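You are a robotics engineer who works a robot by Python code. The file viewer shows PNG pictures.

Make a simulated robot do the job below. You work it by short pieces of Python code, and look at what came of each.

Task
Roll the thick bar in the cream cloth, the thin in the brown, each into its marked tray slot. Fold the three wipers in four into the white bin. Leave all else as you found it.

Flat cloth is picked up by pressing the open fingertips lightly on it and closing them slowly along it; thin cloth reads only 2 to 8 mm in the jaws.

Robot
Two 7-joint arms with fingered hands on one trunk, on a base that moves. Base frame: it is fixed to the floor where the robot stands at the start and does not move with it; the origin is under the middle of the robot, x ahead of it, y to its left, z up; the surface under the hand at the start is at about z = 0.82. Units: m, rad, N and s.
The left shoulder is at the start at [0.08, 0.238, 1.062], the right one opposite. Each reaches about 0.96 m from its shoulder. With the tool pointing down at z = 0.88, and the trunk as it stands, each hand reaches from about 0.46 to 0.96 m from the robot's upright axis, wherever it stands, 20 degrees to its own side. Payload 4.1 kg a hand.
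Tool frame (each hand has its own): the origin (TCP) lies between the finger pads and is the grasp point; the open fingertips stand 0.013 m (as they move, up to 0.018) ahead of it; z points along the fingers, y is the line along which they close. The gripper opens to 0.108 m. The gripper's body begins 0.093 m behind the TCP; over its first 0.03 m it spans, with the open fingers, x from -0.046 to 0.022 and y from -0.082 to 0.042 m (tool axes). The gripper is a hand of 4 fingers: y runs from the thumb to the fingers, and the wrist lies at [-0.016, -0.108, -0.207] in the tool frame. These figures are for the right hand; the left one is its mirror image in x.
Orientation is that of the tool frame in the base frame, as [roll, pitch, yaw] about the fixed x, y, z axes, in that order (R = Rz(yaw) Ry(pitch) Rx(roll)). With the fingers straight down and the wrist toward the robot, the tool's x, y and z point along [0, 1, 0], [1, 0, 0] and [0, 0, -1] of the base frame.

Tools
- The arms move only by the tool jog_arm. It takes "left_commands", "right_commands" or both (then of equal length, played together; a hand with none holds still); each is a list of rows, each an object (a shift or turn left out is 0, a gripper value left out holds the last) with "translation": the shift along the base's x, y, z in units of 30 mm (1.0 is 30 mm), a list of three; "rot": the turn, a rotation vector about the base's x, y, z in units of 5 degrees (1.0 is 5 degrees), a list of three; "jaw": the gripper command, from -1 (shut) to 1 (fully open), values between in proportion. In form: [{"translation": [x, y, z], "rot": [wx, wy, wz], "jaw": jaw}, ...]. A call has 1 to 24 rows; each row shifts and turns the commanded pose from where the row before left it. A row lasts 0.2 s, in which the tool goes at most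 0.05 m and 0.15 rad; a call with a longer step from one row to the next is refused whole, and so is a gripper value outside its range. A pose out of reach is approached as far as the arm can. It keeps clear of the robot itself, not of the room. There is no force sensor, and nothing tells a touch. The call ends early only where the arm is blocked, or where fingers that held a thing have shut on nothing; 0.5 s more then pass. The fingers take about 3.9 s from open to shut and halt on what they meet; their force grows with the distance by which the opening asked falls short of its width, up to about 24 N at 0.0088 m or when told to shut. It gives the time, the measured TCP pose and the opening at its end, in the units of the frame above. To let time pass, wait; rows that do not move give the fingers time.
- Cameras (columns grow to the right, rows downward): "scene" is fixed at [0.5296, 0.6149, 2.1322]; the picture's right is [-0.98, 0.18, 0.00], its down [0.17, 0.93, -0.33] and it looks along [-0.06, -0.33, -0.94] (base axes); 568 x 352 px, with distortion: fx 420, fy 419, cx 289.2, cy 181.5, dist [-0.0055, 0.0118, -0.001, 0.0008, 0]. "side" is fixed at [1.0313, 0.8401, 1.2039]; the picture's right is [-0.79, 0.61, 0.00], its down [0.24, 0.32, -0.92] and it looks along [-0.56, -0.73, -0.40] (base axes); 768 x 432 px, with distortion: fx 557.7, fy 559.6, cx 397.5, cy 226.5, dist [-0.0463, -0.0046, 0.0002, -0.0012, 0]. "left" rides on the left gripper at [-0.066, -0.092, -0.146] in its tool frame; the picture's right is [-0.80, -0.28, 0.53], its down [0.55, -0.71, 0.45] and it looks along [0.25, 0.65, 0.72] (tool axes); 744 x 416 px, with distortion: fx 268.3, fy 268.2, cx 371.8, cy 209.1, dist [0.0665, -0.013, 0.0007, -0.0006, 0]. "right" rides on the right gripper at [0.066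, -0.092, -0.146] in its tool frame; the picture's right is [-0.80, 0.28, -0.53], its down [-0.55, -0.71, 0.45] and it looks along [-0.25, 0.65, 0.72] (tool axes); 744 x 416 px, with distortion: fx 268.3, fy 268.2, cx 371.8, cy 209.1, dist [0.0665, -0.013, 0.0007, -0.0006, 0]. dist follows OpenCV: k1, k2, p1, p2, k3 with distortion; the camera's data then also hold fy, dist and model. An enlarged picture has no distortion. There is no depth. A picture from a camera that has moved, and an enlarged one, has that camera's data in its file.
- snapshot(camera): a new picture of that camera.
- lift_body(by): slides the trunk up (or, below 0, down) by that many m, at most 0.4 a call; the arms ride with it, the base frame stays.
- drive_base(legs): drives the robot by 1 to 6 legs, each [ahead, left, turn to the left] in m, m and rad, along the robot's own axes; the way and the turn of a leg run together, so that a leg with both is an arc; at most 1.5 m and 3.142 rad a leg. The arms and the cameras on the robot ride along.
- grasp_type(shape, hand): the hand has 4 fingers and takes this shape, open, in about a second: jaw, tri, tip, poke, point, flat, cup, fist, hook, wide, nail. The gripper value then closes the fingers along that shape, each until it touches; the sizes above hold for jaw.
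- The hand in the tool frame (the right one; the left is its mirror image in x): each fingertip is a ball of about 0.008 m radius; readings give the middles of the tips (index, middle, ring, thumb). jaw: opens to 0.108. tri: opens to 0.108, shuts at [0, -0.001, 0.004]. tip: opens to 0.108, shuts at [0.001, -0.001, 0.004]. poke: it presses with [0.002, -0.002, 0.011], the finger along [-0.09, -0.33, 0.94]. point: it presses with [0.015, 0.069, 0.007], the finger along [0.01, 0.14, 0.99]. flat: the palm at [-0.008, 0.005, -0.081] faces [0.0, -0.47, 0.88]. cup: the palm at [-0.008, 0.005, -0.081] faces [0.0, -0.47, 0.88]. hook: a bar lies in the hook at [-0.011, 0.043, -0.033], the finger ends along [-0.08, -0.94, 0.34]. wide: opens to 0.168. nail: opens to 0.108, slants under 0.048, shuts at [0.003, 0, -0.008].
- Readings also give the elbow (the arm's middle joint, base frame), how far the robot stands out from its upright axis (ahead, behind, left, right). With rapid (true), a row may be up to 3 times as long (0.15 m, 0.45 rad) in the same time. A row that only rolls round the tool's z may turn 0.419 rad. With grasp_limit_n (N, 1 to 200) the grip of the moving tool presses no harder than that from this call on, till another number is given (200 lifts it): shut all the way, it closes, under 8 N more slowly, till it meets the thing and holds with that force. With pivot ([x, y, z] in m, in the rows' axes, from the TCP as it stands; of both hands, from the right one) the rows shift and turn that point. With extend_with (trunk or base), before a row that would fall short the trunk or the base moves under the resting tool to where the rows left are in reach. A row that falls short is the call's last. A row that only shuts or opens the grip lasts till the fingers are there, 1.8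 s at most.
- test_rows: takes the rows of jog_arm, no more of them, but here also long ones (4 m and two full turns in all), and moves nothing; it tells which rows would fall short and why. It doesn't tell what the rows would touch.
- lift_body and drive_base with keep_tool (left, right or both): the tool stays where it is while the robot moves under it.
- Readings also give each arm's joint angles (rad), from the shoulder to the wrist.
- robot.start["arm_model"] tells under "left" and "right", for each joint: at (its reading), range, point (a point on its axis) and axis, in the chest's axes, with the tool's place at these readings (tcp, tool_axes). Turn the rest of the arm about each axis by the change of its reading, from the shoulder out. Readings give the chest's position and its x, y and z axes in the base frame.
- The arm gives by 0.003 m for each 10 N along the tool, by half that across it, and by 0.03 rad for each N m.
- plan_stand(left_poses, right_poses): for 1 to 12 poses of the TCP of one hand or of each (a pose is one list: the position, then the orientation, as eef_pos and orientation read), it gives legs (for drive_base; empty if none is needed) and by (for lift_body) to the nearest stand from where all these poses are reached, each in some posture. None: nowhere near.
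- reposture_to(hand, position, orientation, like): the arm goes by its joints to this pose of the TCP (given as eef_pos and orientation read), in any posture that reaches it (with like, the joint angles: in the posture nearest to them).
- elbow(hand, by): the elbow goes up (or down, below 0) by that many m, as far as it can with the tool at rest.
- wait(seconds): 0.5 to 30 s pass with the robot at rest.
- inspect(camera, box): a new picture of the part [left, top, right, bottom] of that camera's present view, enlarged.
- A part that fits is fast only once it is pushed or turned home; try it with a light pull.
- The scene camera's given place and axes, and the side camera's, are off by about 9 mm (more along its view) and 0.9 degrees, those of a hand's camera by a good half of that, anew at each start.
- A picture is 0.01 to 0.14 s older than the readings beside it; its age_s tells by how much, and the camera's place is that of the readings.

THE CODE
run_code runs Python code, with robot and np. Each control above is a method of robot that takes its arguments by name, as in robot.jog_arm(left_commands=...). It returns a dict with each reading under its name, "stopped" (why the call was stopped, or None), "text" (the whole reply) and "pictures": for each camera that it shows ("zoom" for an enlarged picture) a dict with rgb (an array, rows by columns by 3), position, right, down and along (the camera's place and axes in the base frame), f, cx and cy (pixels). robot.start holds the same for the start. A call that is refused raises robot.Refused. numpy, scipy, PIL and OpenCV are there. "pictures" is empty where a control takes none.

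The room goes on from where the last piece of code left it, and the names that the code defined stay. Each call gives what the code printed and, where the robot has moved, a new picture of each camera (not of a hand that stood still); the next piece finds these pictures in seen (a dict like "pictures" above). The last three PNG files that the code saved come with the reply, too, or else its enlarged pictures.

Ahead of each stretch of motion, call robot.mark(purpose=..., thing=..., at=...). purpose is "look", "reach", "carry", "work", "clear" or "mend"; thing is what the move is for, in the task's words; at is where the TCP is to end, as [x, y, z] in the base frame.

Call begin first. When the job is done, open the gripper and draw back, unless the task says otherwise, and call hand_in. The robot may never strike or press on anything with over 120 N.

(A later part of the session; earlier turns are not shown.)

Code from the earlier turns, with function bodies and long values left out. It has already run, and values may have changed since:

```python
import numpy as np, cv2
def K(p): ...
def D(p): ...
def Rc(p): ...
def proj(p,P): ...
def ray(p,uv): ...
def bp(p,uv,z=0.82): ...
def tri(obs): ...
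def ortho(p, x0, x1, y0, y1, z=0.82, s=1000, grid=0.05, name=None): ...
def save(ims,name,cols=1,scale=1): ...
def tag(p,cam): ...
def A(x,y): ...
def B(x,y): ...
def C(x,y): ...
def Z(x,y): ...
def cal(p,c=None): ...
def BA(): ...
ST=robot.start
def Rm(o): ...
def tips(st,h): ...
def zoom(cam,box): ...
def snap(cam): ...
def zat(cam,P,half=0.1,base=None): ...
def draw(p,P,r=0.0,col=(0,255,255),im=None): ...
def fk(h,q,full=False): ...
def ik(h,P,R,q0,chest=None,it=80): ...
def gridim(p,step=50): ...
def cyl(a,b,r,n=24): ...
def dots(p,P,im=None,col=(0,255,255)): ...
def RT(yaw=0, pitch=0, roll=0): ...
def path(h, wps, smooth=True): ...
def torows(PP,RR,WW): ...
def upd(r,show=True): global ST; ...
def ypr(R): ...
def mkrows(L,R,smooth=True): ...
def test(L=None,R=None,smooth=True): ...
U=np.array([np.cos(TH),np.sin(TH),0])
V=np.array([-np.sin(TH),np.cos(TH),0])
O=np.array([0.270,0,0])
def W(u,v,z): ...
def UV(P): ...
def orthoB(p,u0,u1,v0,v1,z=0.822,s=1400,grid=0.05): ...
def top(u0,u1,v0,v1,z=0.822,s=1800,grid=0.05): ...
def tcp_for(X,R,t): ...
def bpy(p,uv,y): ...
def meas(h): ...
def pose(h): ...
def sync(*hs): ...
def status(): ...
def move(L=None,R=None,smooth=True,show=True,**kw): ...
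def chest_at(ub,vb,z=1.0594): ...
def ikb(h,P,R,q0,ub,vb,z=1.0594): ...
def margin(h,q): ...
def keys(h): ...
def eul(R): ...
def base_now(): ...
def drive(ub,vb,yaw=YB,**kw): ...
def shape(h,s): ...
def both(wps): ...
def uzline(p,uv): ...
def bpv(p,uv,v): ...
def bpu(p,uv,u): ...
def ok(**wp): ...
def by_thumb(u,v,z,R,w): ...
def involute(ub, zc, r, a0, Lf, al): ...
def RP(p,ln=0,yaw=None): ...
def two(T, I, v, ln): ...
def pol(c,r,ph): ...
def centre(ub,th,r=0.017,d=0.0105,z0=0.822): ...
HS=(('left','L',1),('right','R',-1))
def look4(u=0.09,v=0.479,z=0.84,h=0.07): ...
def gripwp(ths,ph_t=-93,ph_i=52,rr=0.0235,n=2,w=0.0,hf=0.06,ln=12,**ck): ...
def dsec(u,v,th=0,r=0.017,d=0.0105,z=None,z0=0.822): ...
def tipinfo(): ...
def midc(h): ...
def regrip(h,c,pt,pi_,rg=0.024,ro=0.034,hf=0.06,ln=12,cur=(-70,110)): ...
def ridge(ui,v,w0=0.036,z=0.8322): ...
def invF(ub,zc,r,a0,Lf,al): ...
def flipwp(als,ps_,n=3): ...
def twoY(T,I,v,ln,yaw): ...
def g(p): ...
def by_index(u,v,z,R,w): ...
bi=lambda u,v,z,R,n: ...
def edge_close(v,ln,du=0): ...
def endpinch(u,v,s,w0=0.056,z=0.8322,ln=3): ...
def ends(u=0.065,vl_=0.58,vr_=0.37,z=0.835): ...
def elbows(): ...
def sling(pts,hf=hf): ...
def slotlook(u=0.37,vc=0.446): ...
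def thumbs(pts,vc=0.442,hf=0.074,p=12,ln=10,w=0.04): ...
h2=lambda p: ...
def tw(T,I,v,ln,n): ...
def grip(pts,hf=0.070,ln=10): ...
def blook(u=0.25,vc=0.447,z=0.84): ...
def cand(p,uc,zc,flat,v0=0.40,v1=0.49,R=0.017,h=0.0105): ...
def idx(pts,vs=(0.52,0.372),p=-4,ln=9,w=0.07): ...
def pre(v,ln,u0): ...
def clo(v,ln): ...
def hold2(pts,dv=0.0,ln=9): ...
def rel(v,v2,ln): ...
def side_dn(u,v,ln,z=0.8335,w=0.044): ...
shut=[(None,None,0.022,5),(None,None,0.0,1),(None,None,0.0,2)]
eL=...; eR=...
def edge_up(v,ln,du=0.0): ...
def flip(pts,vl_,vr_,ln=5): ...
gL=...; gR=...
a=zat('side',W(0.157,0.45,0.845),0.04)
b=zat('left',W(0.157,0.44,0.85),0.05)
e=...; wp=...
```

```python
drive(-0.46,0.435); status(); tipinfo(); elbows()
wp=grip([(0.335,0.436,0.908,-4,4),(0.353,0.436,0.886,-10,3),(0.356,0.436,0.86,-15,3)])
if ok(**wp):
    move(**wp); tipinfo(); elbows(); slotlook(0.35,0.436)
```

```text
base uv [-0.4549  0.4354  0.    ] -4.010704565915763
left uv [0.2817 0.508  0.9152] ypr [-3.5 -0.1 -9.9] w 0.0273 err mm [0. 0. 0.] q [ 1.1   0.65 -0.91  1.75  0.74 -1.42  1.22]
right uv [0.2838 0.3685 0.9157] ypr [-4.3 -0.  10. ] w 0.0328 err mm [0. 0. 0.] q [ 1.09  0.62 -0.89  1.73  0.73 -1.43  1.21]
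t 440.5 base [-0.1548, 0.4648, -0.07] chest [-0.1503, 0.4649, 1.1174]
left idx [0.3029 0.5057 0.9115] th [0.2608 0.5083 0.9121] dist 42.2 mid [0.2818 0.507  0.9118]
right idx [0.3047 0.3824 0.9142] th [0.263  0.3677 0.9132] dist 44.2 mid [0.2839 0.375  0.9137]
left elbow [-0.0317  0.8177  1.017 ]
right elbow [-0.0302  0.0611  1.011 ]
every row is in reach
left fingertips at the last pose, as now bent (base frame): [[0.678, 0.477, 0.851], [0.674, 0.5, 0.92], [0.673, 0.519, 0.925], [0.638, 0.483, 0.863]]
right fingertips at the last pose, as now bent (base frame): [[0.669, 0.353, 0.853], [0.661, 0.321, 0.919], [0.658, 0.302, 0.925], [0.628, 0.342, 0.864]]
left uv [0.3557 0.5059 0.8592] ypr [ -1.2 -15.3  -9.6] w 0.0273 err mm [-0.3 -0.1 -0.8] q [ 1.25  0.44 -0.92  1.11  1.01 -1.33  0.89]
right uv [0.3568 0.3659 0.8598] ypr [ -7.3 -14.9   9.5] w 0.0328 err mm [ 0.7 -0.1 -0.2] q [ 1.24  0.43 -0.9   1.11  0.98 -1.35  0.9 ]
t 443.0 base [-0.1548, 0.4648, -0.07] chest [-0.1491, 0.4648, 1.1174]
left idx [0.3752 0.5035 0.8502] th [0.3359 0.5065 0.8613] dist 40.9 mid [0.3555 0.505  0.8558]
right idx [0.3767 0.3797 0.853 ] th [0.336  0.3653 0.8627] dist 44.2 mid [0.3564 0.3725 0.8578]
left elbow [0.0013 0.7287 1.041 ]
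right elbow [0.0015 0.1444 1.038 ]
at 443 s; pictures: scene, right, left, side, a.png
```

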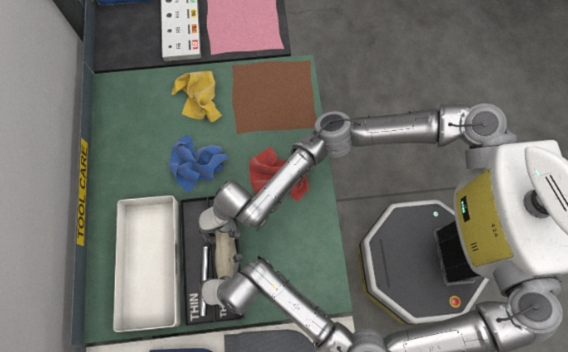

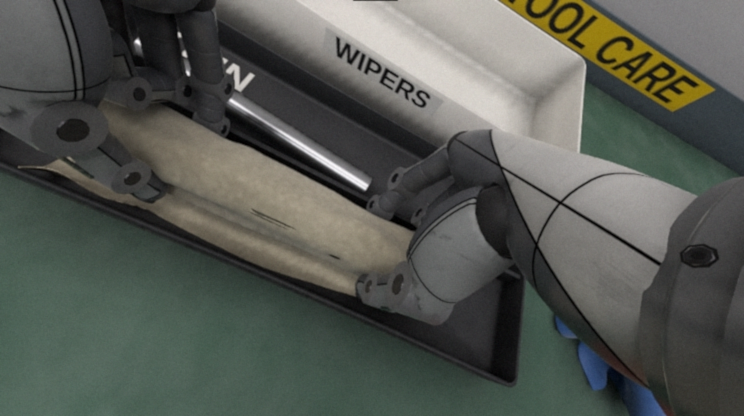

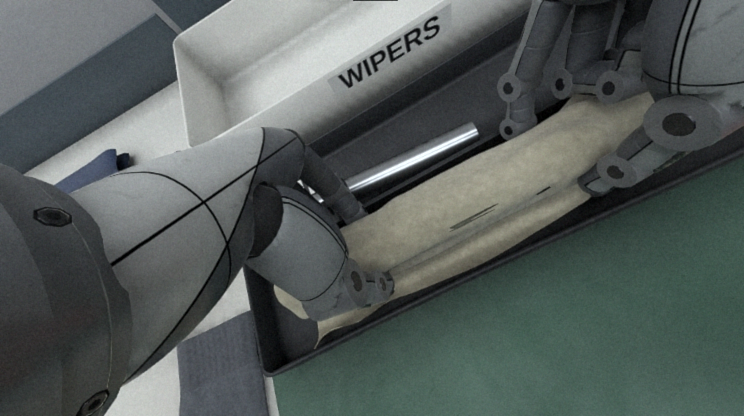

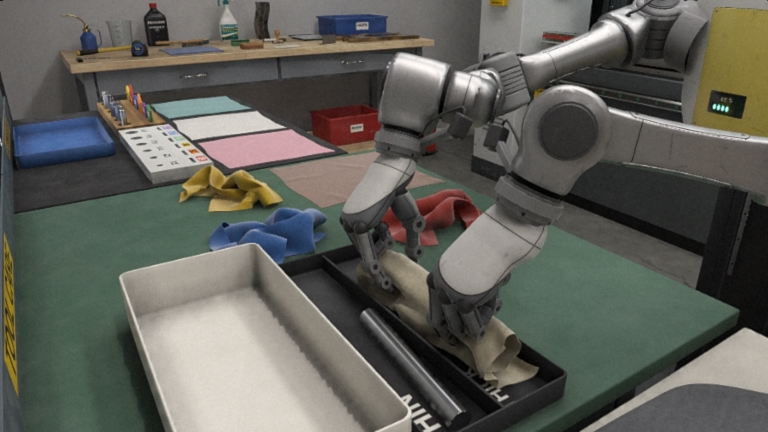

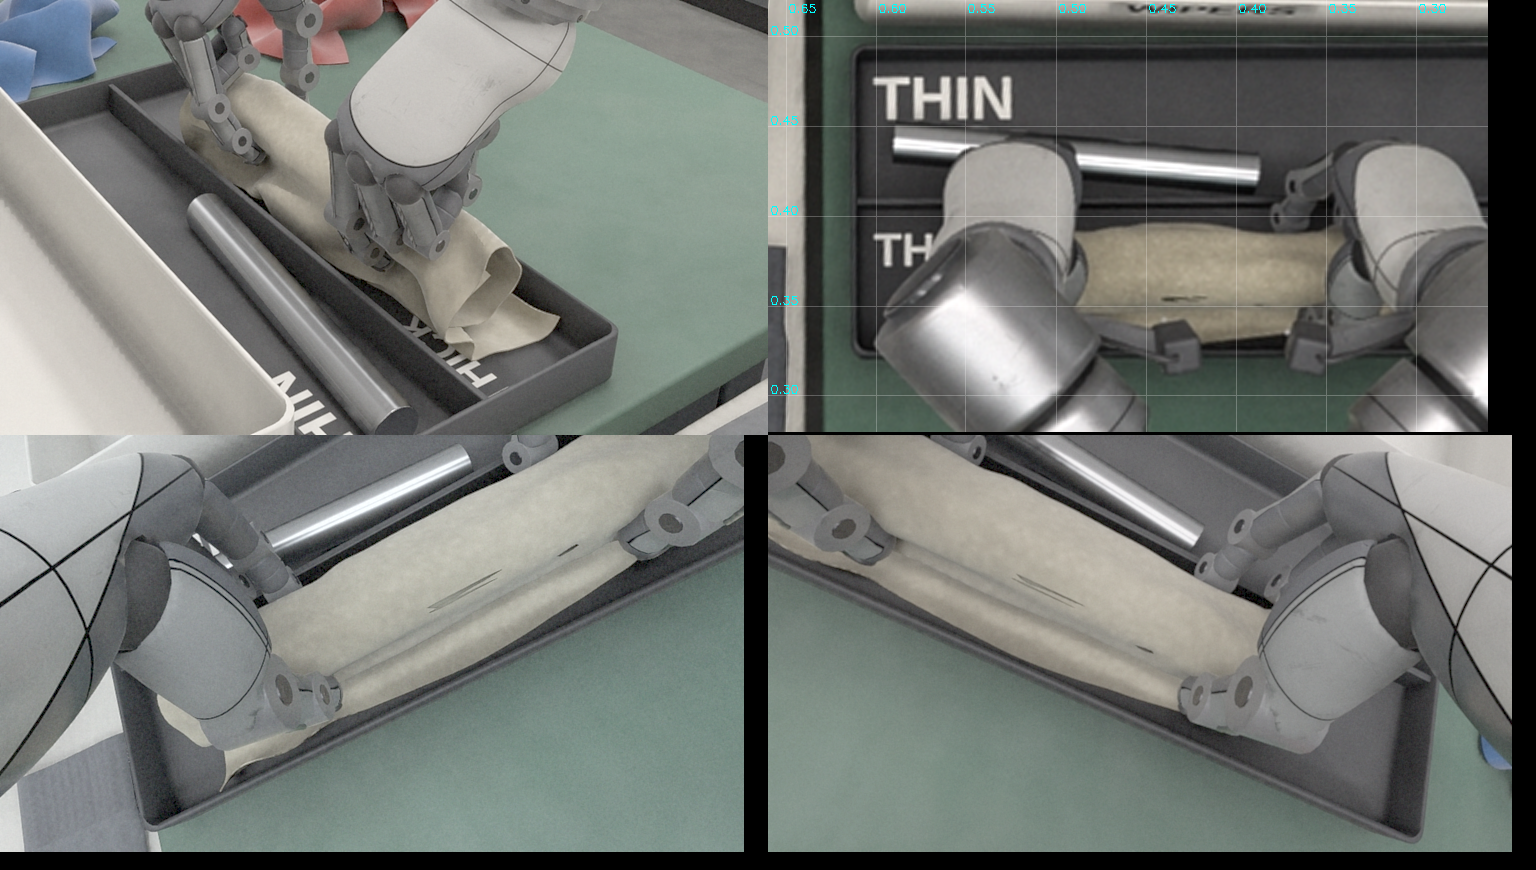

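```python
wp=grip([(0.359,0.436,0.847,-13,3),(0.3525,0.436,0.8405,-13,3)])
if ok(**wp):
    move(**wp); tipinfo(); slotlook(0.35,0.436)
```

```text
every row is in reach
left fingertips at the last pose, as now bent (base frame): [[0.675, 0.478, 0.833], [0.669, 0.501, 0.901], [0.668, 0.52, 0.906], [0.636, 0.484, 0.843]]
right fingertips at the last pose, as now bent (base frame): [[0.666, 0.354, 0.835], [0.655, 0.321, 0.9], [0.652, 0.302, 0.906], [0.624, 0.342, 0.844]]
left uv [0.3528 0.5061 0.8413] ypr [ -1.2 -13.6  -9.7] w 0.0273 err mm [0.3 0.1 0.8] q [ 1.2   0.45 -0.92  1.15  0.96 -1.3   0.92]
right uv [0.3537 0.3659 0.8404] ypr [ -6.6 -12.9   9.7] w 0.0328 err mm [ 1.2 -0.1 -0.1] q [ 1.19  0.44 -0.91  1.16  0.93 -1.3   0.93]
t 445.0 base [-0.1548, 0.4648, -0.07] chest [-0.1497, 0.4648, 1.1175]
left idx [0.3726 0.5038 0.8328] th [0.3329 0.5067 0.8428] dist 41.0 mid [0.3528 0.5052 0.8378]
right idx [0.3738 0.3798 0.8344] th [0.3329 0.3652 0.8425] dist 44.2 mid [0.3534 0.3725 0.8384]
at 445 s; pictures: scene, right, left, side, a.png
```

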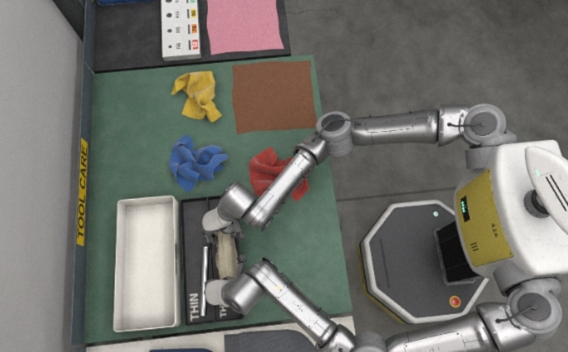

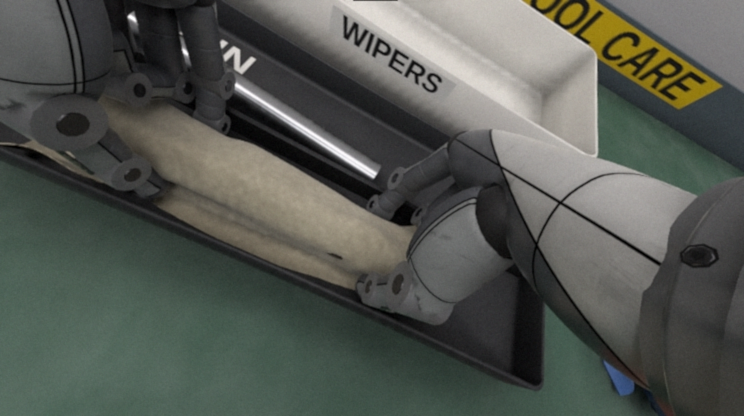

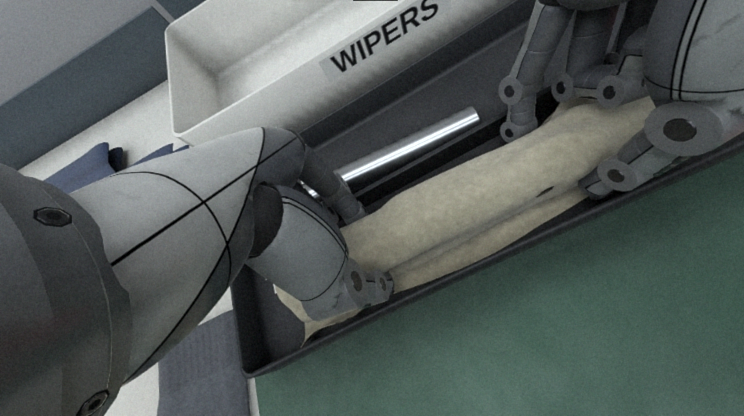

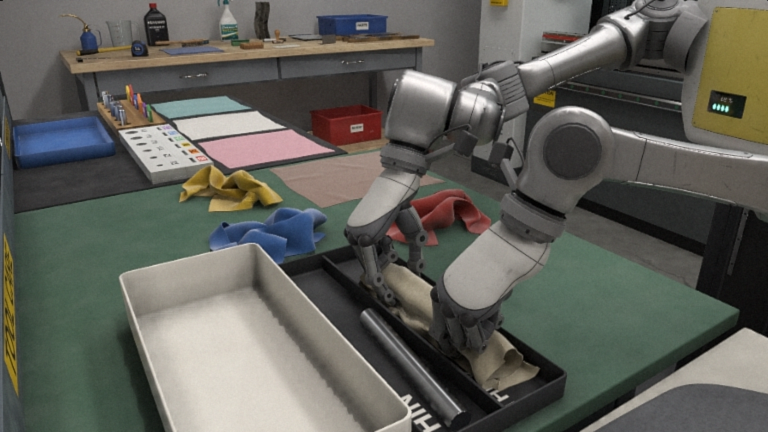

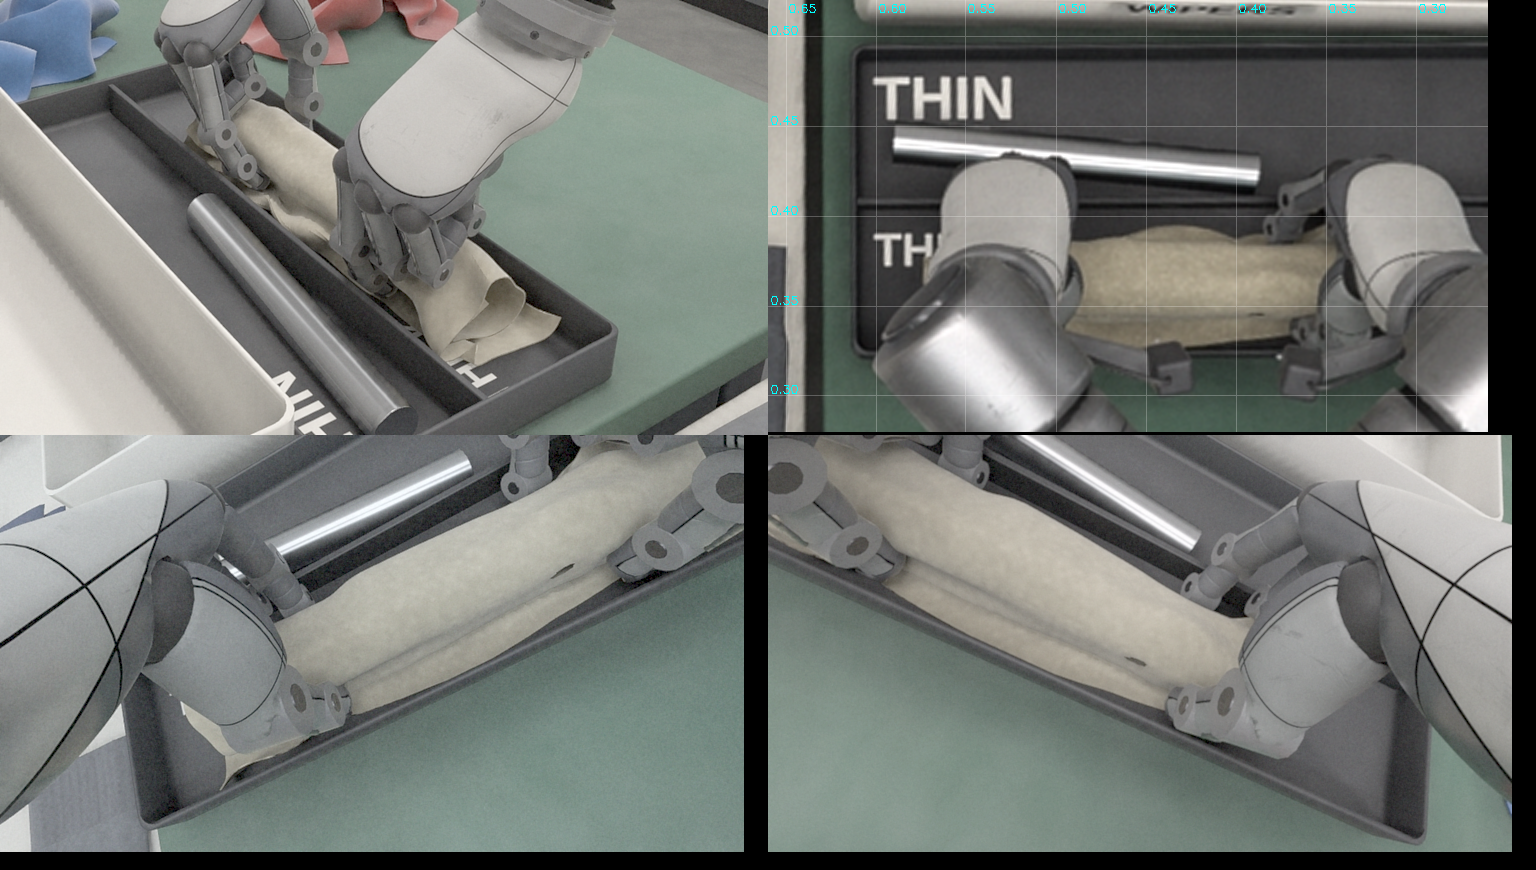

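```python
robot.mark(purpose='clear',thing='thick bar in the cream cloth',at=W(0.38,0.46,0.92).tolist())
f=lambda v,s:[(W(0.3535,v,0.8405),RP(-12,-10*s),0.028,1),(W(0.355,v,0.8425),RP(-9,-10*s),0.042,4),(W(0.355,v,0.858),RP(-5,-10*s),0.046,3),(W(0.357,v,0.885),RP(0,-10*s),0.046,3),(W(0.385,v+0.045,0.915),RP(3,-10*s),0.04,4)]
wp=dict(L=f(0.506,1),R=f(0.366,-1))
if ok(smooth=False,**wp):
    move(smooth=False,**wp); tipinfo(); slotlook(0.36,0.446)
    save([g(zat('side',W(0.355,0.555,0.842),0.045))],'b.png',1,1.6)
```

```text
every row is in reach
left fingertips at the last pose, as now bent (base frame): [[0.712, 0.521, 0.913], [0.687, 0.545, 0.977], [0.685, 0.564, 0.98], [0.671, 0.527, 0.911]]
right fingertips at the last pose, as now bent (base frame): [[0.703, 0.397, 0.915], [0.674, 0.365, 0.976], [0.67, 0.346, 0.98], [0.66, 0.386, 0.912]]
left uv [0.3849 0.5516 0.9154] ypr [-4.3  3.  -9.8] w 0.0407 err mm [-0.   0.6  0.4] q [ 1.18  0.59 -0.9   1.34  0.8  -1.18  0.97]
right uv [0.3845 0.4118 0.9159] ypr [-3.3  3.2  9.8] w 0.0394 err mm [-0.5  0.8  0.9] q [ 1.24  0.42 -0.93  1.24  0.72 -1.21  1.05]
t 448.9 base [-0.1548, 0.4648, -0.07] chest [-0.1514, 0.465, 1.1169]
left idx [0.413  0.5507 0.9126] th [0.357  0.5529 0.9109] dist 56.1 mid [0.385  0.5518 0.9118]
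right idx [0.4129 0.4121 0.9141] th [0.3565 0.4101 0.9121] dist 56.5 mid [0.3847 0.4111 0.9131]
at 449 s; pictures: scene, right, left, side, a.png, b.png
```

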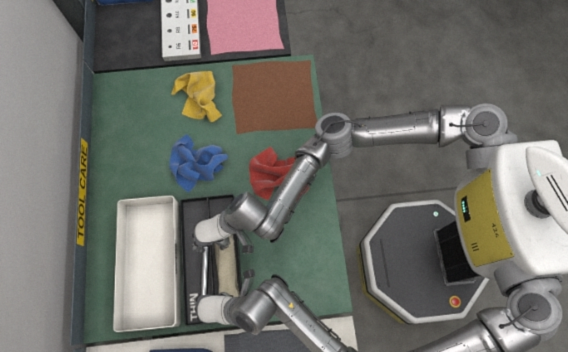

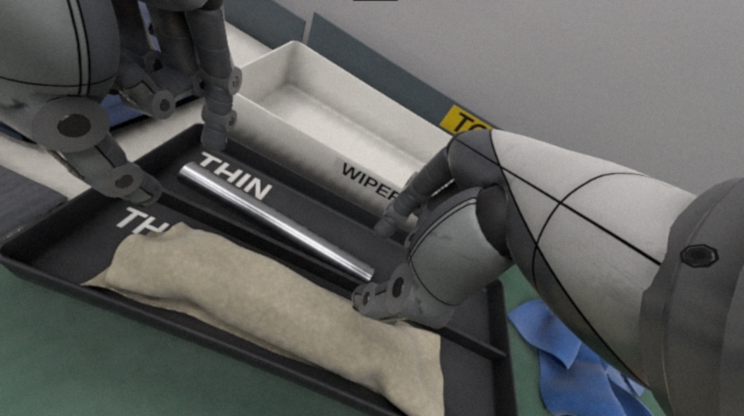

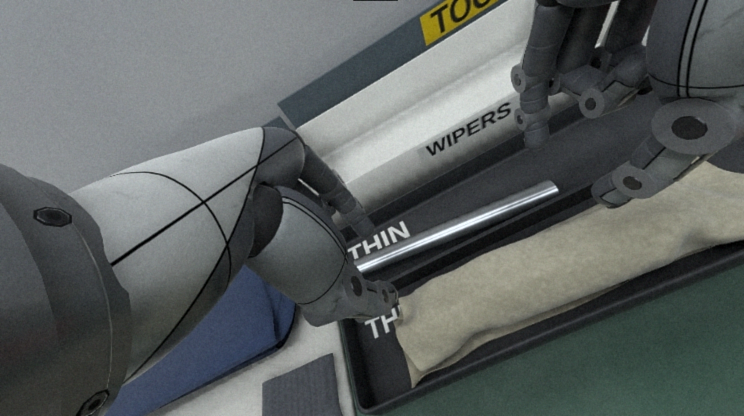

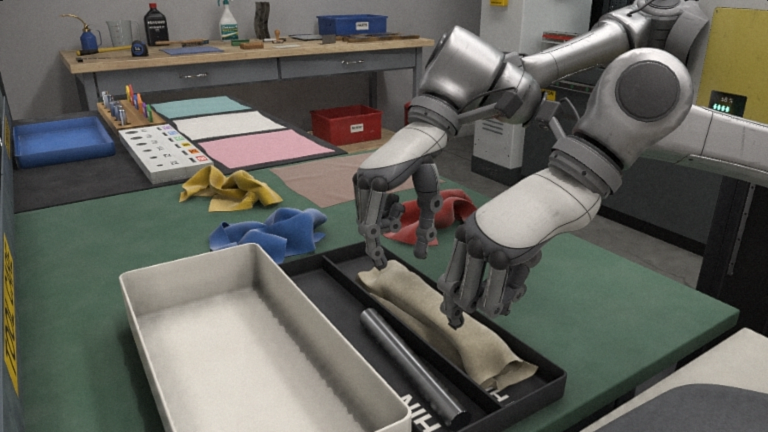

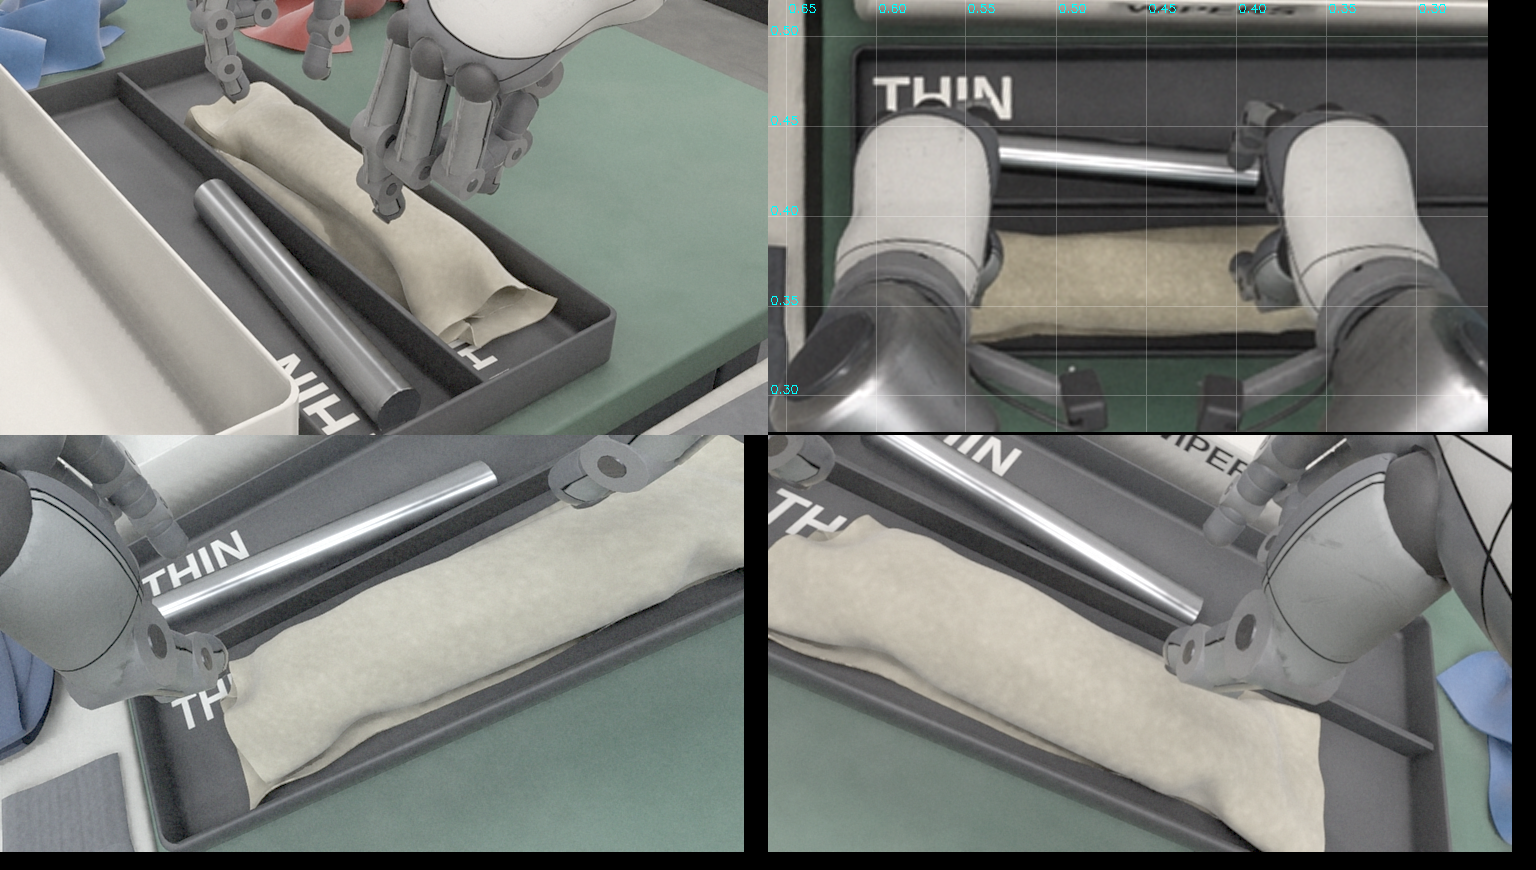

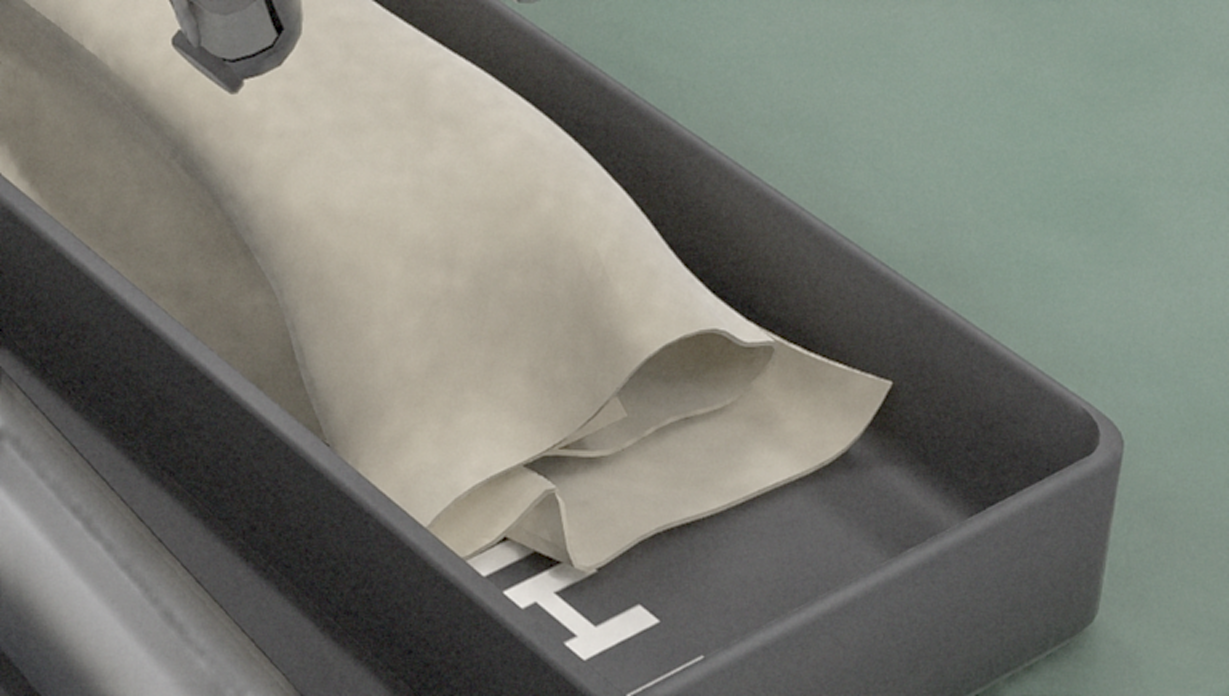

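```python
def cyl(p,A,B,R,h,flat='down',col=(255,0,0)):
    im=g(p).copy(); q=cal(p); A=np.array(A);B=np.array(B)
    th=np.radians(np.arange(0,361,4)); x=R*np.cos(th); y=R*np.sin(th)
    y=np.minimum(y,h) if flat=='up' else np.maximum(y,-h)
    for E in(A,B,(A+B)/2):
        uv=proj(q,[W(E[0]+xx,E[1],E[2]+yy) for xx,yy in zip(x,y)])
        cv2.polylines(im,[np.int32(uv*8)],True,col,1,cv2.LINE_AA,3)
    return im
def lines(im,p,L,col=(0,255,255)):
    for a_,b_ in L:
        uv=proj(cal(p),[W(*a_),W(*b_)]); cv2.polylines(im,[np.int32(uv*8)],False,col,1,cv2.LINE_AA,3)
    return im
A_,B_=(0.4195,0.392,0.832),(0.435,0.591,0.832)
TL=[((0.4025,0.27,0.845),(0.4025,0.60,0.845)),((0.486,0.27,0.85),(0.486,0.60,0.85))]
ps=[zat('side',W(0.43,0.50,0.835),0.075),zat('left',W(0.43,0.47,0.835),0.075),zat('right',W(0.43,0.50,0.835),0.075),zat('scene',W(0.43,0.49,0.835),0.075)]
save([lines(cyl(p,A_,B_,0.011,0.007),p,TL) for p in ps],'a.png',2)
```

```text
at 449 s; pictures: a.png
```

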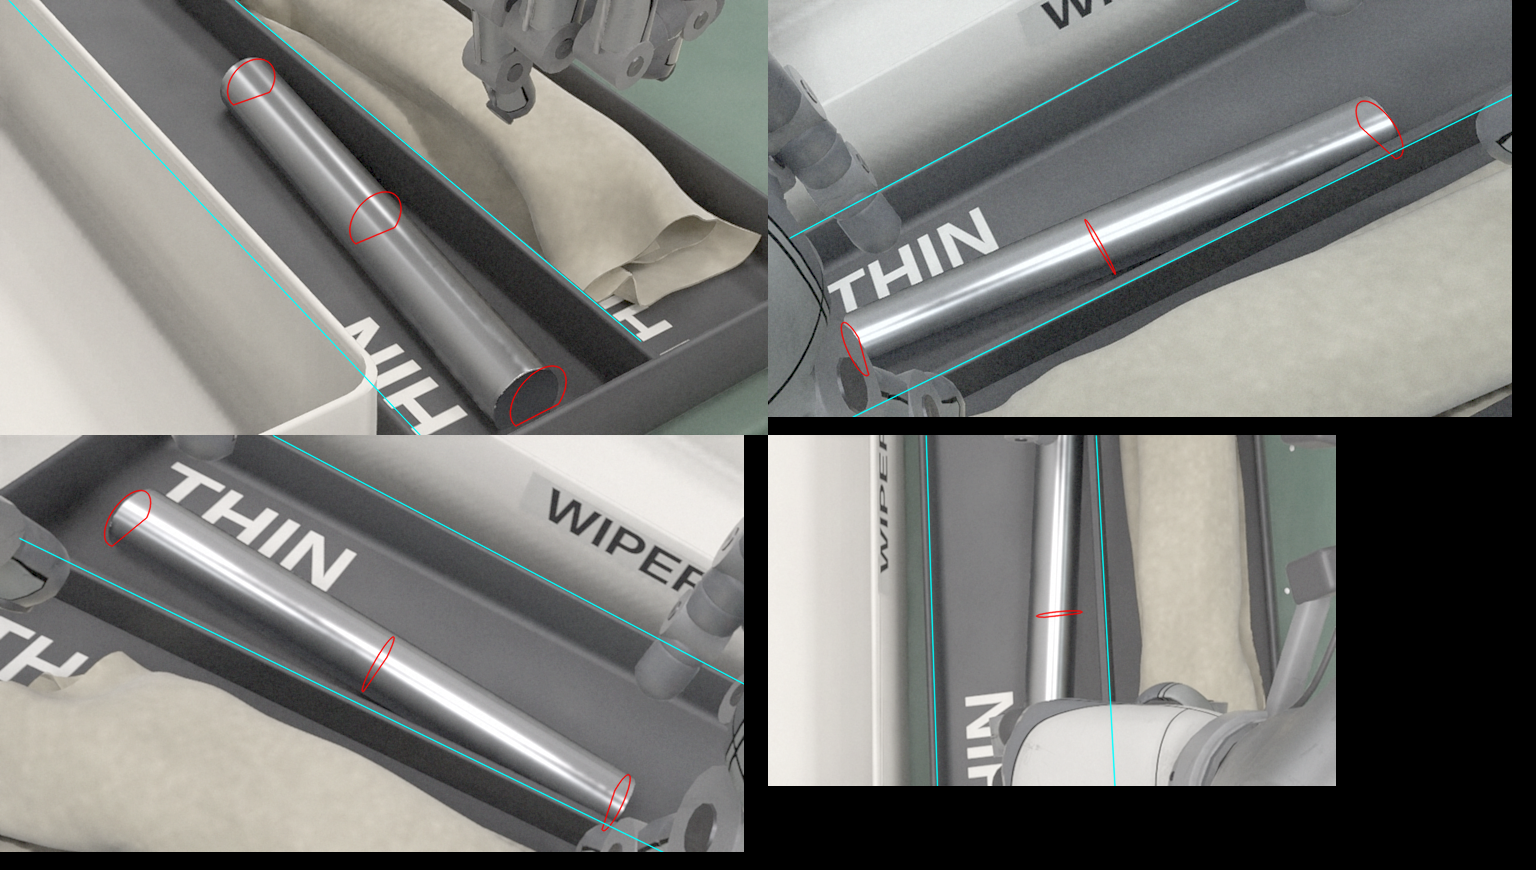

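```python
status(); tipinfo(); elbows()
save([g(snap('scene')),g(snap('side')),g(snap('left')),g(snap('right'))],'a.png',2)
```

```text
left uv [0.3849 0.5516 0.9154] ypr [-4.3  3.  -9.8] w 0.0407 err mm [-0.   0.6  0.4] q [ 1.18  0.59 -0.9   1.34  0.8  -1.18  0.97]
right uv [0.3845 0.4118 0.9159] ypr [-3.3  3.2  9.8] w 0.0394 err mm [-0.5  0.8  0.9] q [ 1.24  0.42 -0.93  1.24  0.72 -1.21  1.05]
t 448.9 base [-0.1548, 0.4648, -0.07] chest [-0.1514, 0.465, 1.1169]
left idx [0.413  0.5507 0.9126] th [0.357  0.5529 0.9109] dist 56.1 mid [0.385  0.5518 0.9118]
right idx [0.4129 0.4121 0.9141] th [0.3565 0.4101 0.9121] dist 56.5 mid [0.3847 0.4111 0.9131]
left elbow [-0.0149  0.7908  1.037 ]
right elbow [0.0021 0.1485 1.037 ]
at 449 s; pictures: a.png
```

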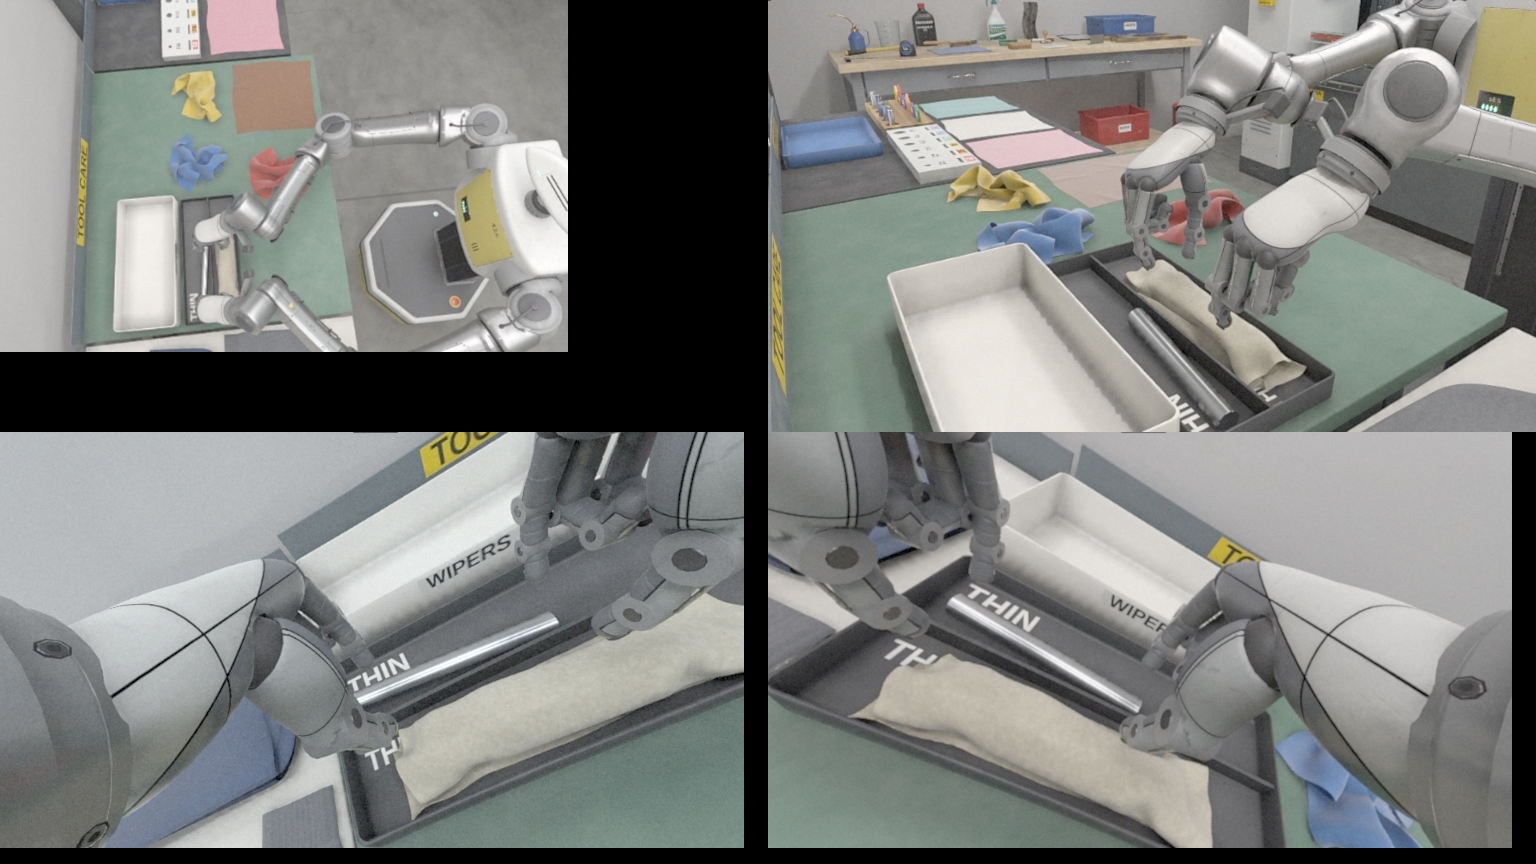

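```python
def planeview(p,v,u0,u1,z0,z1,s=4000):
    q=cal(p); us=np.arange(u0,u1,1/s); zs=np.arange(z1,z0,-1/s)
    UU,ZZ=np.meshgrid(us,zs); P=O+UU[...,None]*U+v*V+ZZ[...,None]*np.array([0,0,1.])
    uv=proj(q,P.reshape(-1,3)).reshape(*UU.shape,2).astype(np.float32)
    im=cv2.remap(g(p),uv[...,0],uv[...,1],cv2.INTER_CUBIC)
    for u in np.arange(np.ceil(u0/0.02)*0.02,u1,0.02):
        x=int((u-u0)*s); cv2.line(im,(x,0),(x,im.shape[0]),(255,255,0),1); cv2.putText(im,'%.2f'%u,(x+2,12),0,0.4,(255,0,0),1)
    for z in np.arange(np.ceil(z0/0.02)*0.02,z1,0.02):
        y=int((z1-z)*s); cv2.line(im,(0,y),(im.shape[1],y),(255,255,0),1); cv2.putText(im,'%.2f'%z,(2,y-2),0,0.4,(255,0,0),1)
    return im
pl=zat('left',W(0.385,0.41,0.95),0.08); pr=zat('right',W(0.385,0.552,0.95),0.08); ps=zat('side',W(0.385,0.552,0.95),0.09)
save([planeview(pl,0.408,0.29,0.47,0.89,1.03),planeview(pr,0.556,0.29,0.47,0.89,1.03),planeview(ps,0.56,0.29,0.47,0.89,1.03),g(ps)],'a.png',2)
print(UV(tips(ST,'left')),UV(tips(ST,'right')))
```

```text
[[0.413  0.5507 0.9126]
 [0.3784 0.5692 0.9643]
 [0.3741 0.5888 0.9692]
 [0.357  0.5529 0.9109]] [[0.4129 0.4121 0.9141]
 [0.3776 0.3932 0.9641]
 [0.3737 0.375  0.9694]
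 [0.3565 0.4101 0.9121]]
at 449 s; pictures: a.png
```

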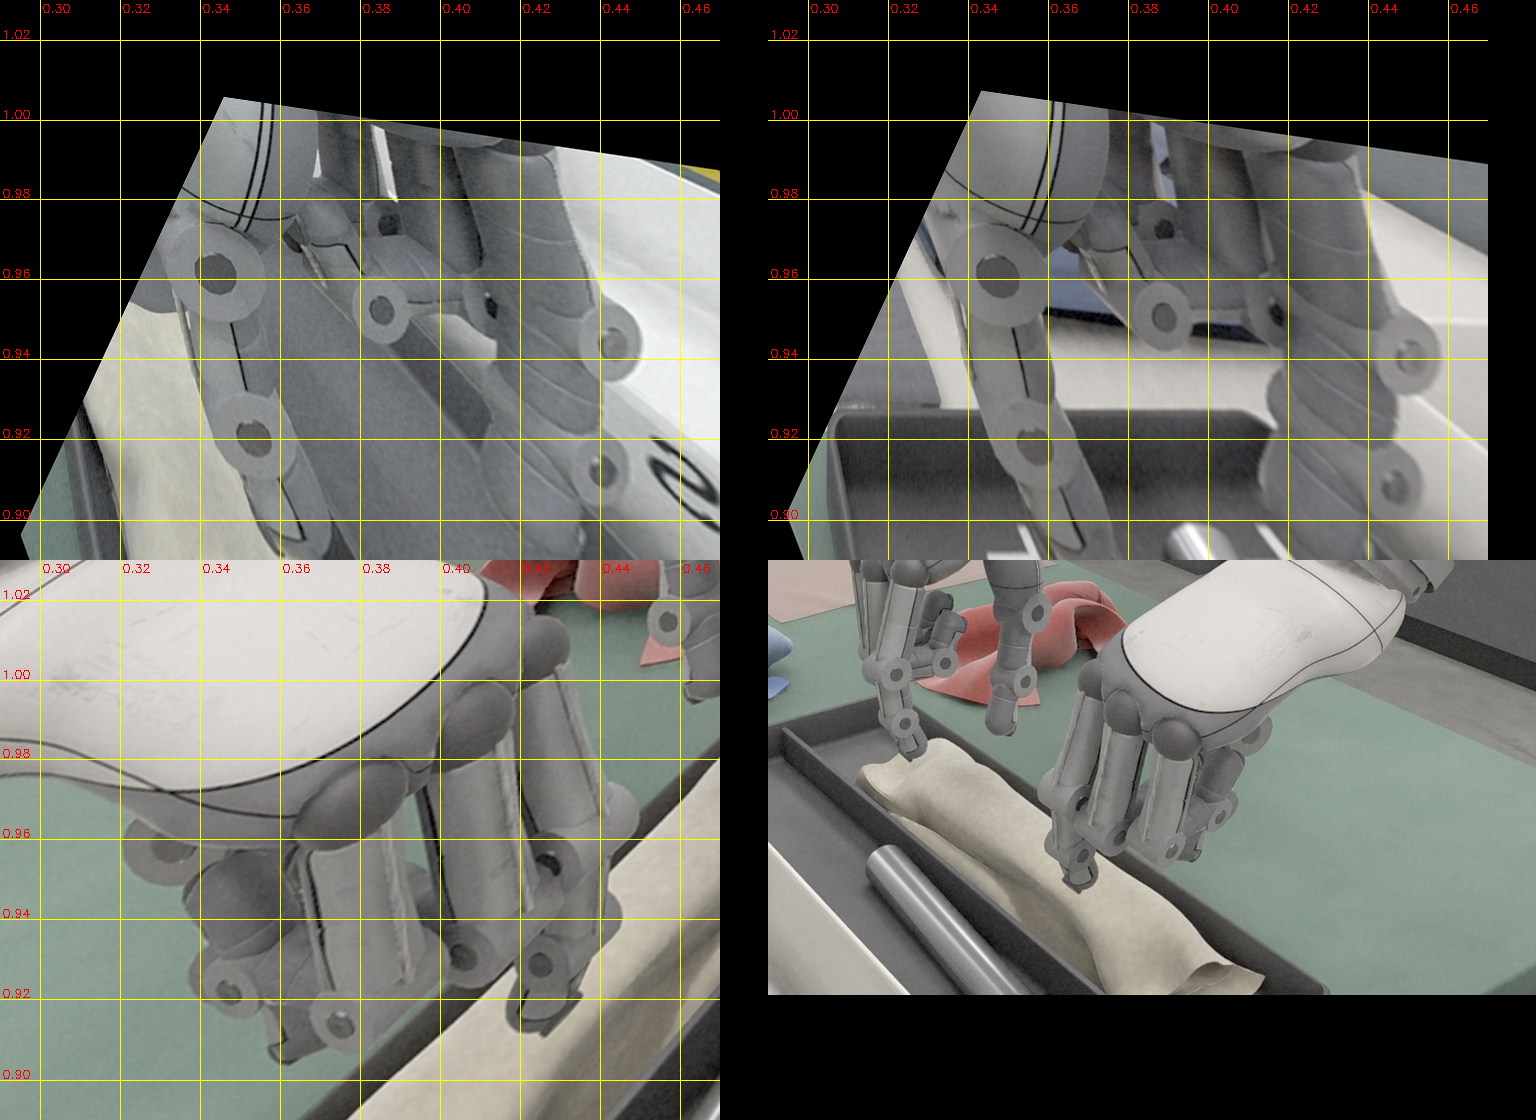

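```python
cT={'L':0.4309,'R':0.4193}; vT={'L':0.552,'R':0.412}
def ipath(pts,w=0.014):
    o={}
    for h,k,s in HS:
        o[k]=[]
        for du,z,pl_,pr_,n in pts:
            R=RP(pl_ if k=='L' else pr_,-10*s)
            o[k].append((by_index(cT[k]+du/1000,vT[k]-du/1000*0.083,z,R,w),R,w,n))
    return o
wp1=ipath([(0.5,0.866,-15,-15,6),(0.7,0.849,-15,-15,4)])
wp=ipath([(0.5,0.866,-15,-15,6),(0.7,0.849,-15,-15,4),(9.4,0.8515,-11,-13,3),(19.7,0.851,-6,-11,3),(25,0.849,-4,-10,2)])
if ok(**wp):
    robot.mark(purpose='reach',thing='thin bar',at=list(W(0.41,0.482,0.855)))
    move(**wp1); tipinfo()
save([g(zat('side',W(0.43,0.5,0.845),0.07)),g(zat('left',W(0.42,0.42,0.845),0.05)),g(zat('right',W(0.43,0.56,0.845),0.05))],'a.png',2)
```

```text
right hand would fall short: row 6, 16 (row 6: the arm is stretched; short by 0.004 m and 0.035 rad; no clear posture reaches the last pose from here; it does with the base 0.1 m ahead and 0.0 to the left; it does with the tool turned by [0.332, -0.384, -0.122] rad about the base axes; with extend_with the robot looks for a place from which the rows are in reach)
left fingertips at the last pose, as now bent (base frame): [[0.774, 0.518, 0.848], [0.747, 0.539, 0.903], [0.745, 0.558, 0.909], [0.719, 0.524, 0.853]]
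right fingertips at the last pose, as now bent (base frame): [[0.752, 0.379, 0.847], [0.728, 0.361, 0.904], [0.724, 0.343, 0.91], [0.696, 0.381, 0.857]]
at 449 s; pictures: scene, side, a.png
```

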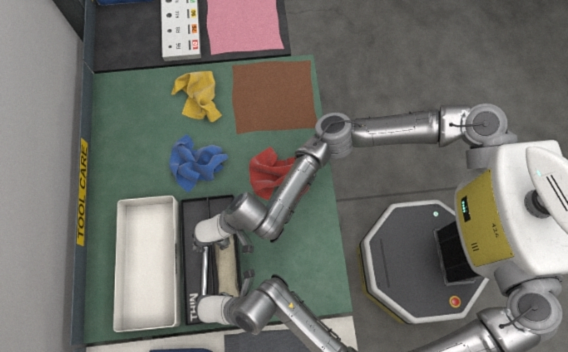

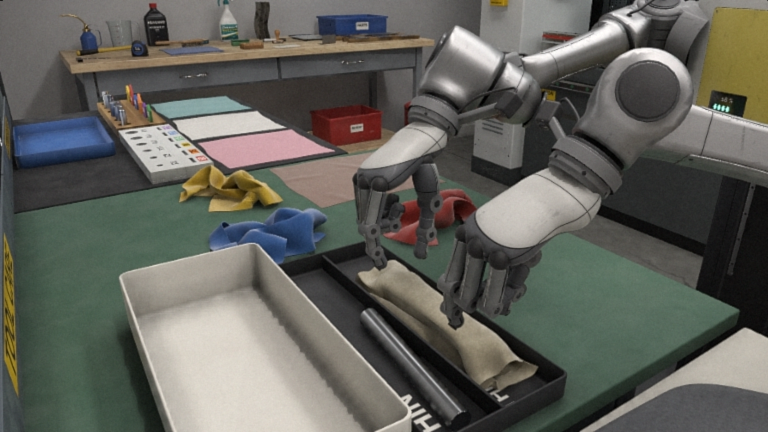

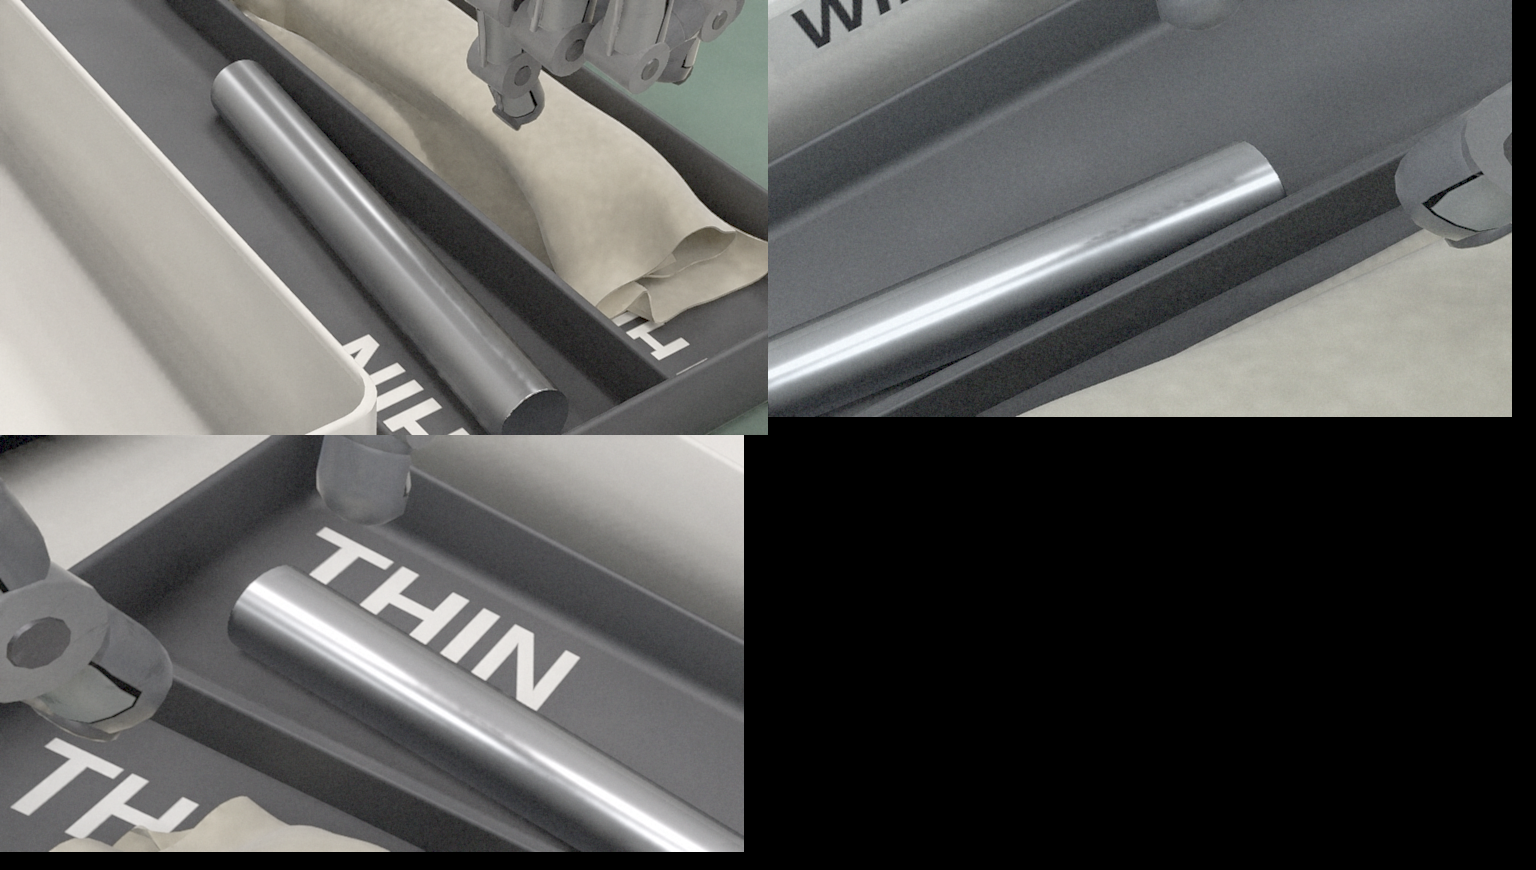

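```python
print([ (k,ST[k]) for k in ST if 'stand' in k])
def shifted(wp,du,dv=0): return {k:[(None if P is None else P+du*U+dv*V,R,w,n) for P,R,w,n in L] for k,L in wp.items()}
for du in(0.03,0.045,0.06):
    print(du); ok(**shifted(wp,-du))
p=zat('side',W(0.437,0.589,0.832),0.02)
save([g(p),h2(p)],'a.png',2)
```

```text
[('stands out', [0.9, 0.29, 0.44, 0.37])]
0.03
every row is in reach
left fingertips at the last pose, as now bent (base frame): [[0.744, 0.52, 0.848], [0.717, 0.54, 0.903], [0.715, 0.56, 0.909], [0.689, 0.526, 0.853]]
right fingertips at the last pose, as now bent (base frame): [[0.722, 0.381, 0.847], [0.698, 0.363, 0.904], [0.694, 0.345, 0.91], [0.666, 0.383, 0.857]]
0.045
every row is in reach
left fingertips at the last pose, as now bent (base frame): [[0.729, 0.521, 0.848], [0.702, 0.542, 0.903], [0.7, 0.561, 0.909], [0.673, 0.527, 0.853]]
right fingertips at the last pose, as now bent (base frame): [[0.707, 0.382, 0.847], [0.683, 0.364, 0.904], [0.679, 0.346, 0.91], [0.651, 0.384, 0.857]]
0.06
every row is in reach
left fingertips at the last pose, as now bent (base frame): [[0.714, 0.522, 0.848], [0.687, 0.542, 0.903], [0.685, 0.562, 0.909], [0.659, 0.528, 0.853]]
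right fingertips at the last pose, as now bent (base frame): [[0.692, 0.383, 0.847], [0.668, 0.365, 0.904], [0.664, 0.347, 0.91], [0.636, 0.385, 0.857]]
at 449 s; pictures: scene, side, a.png
```

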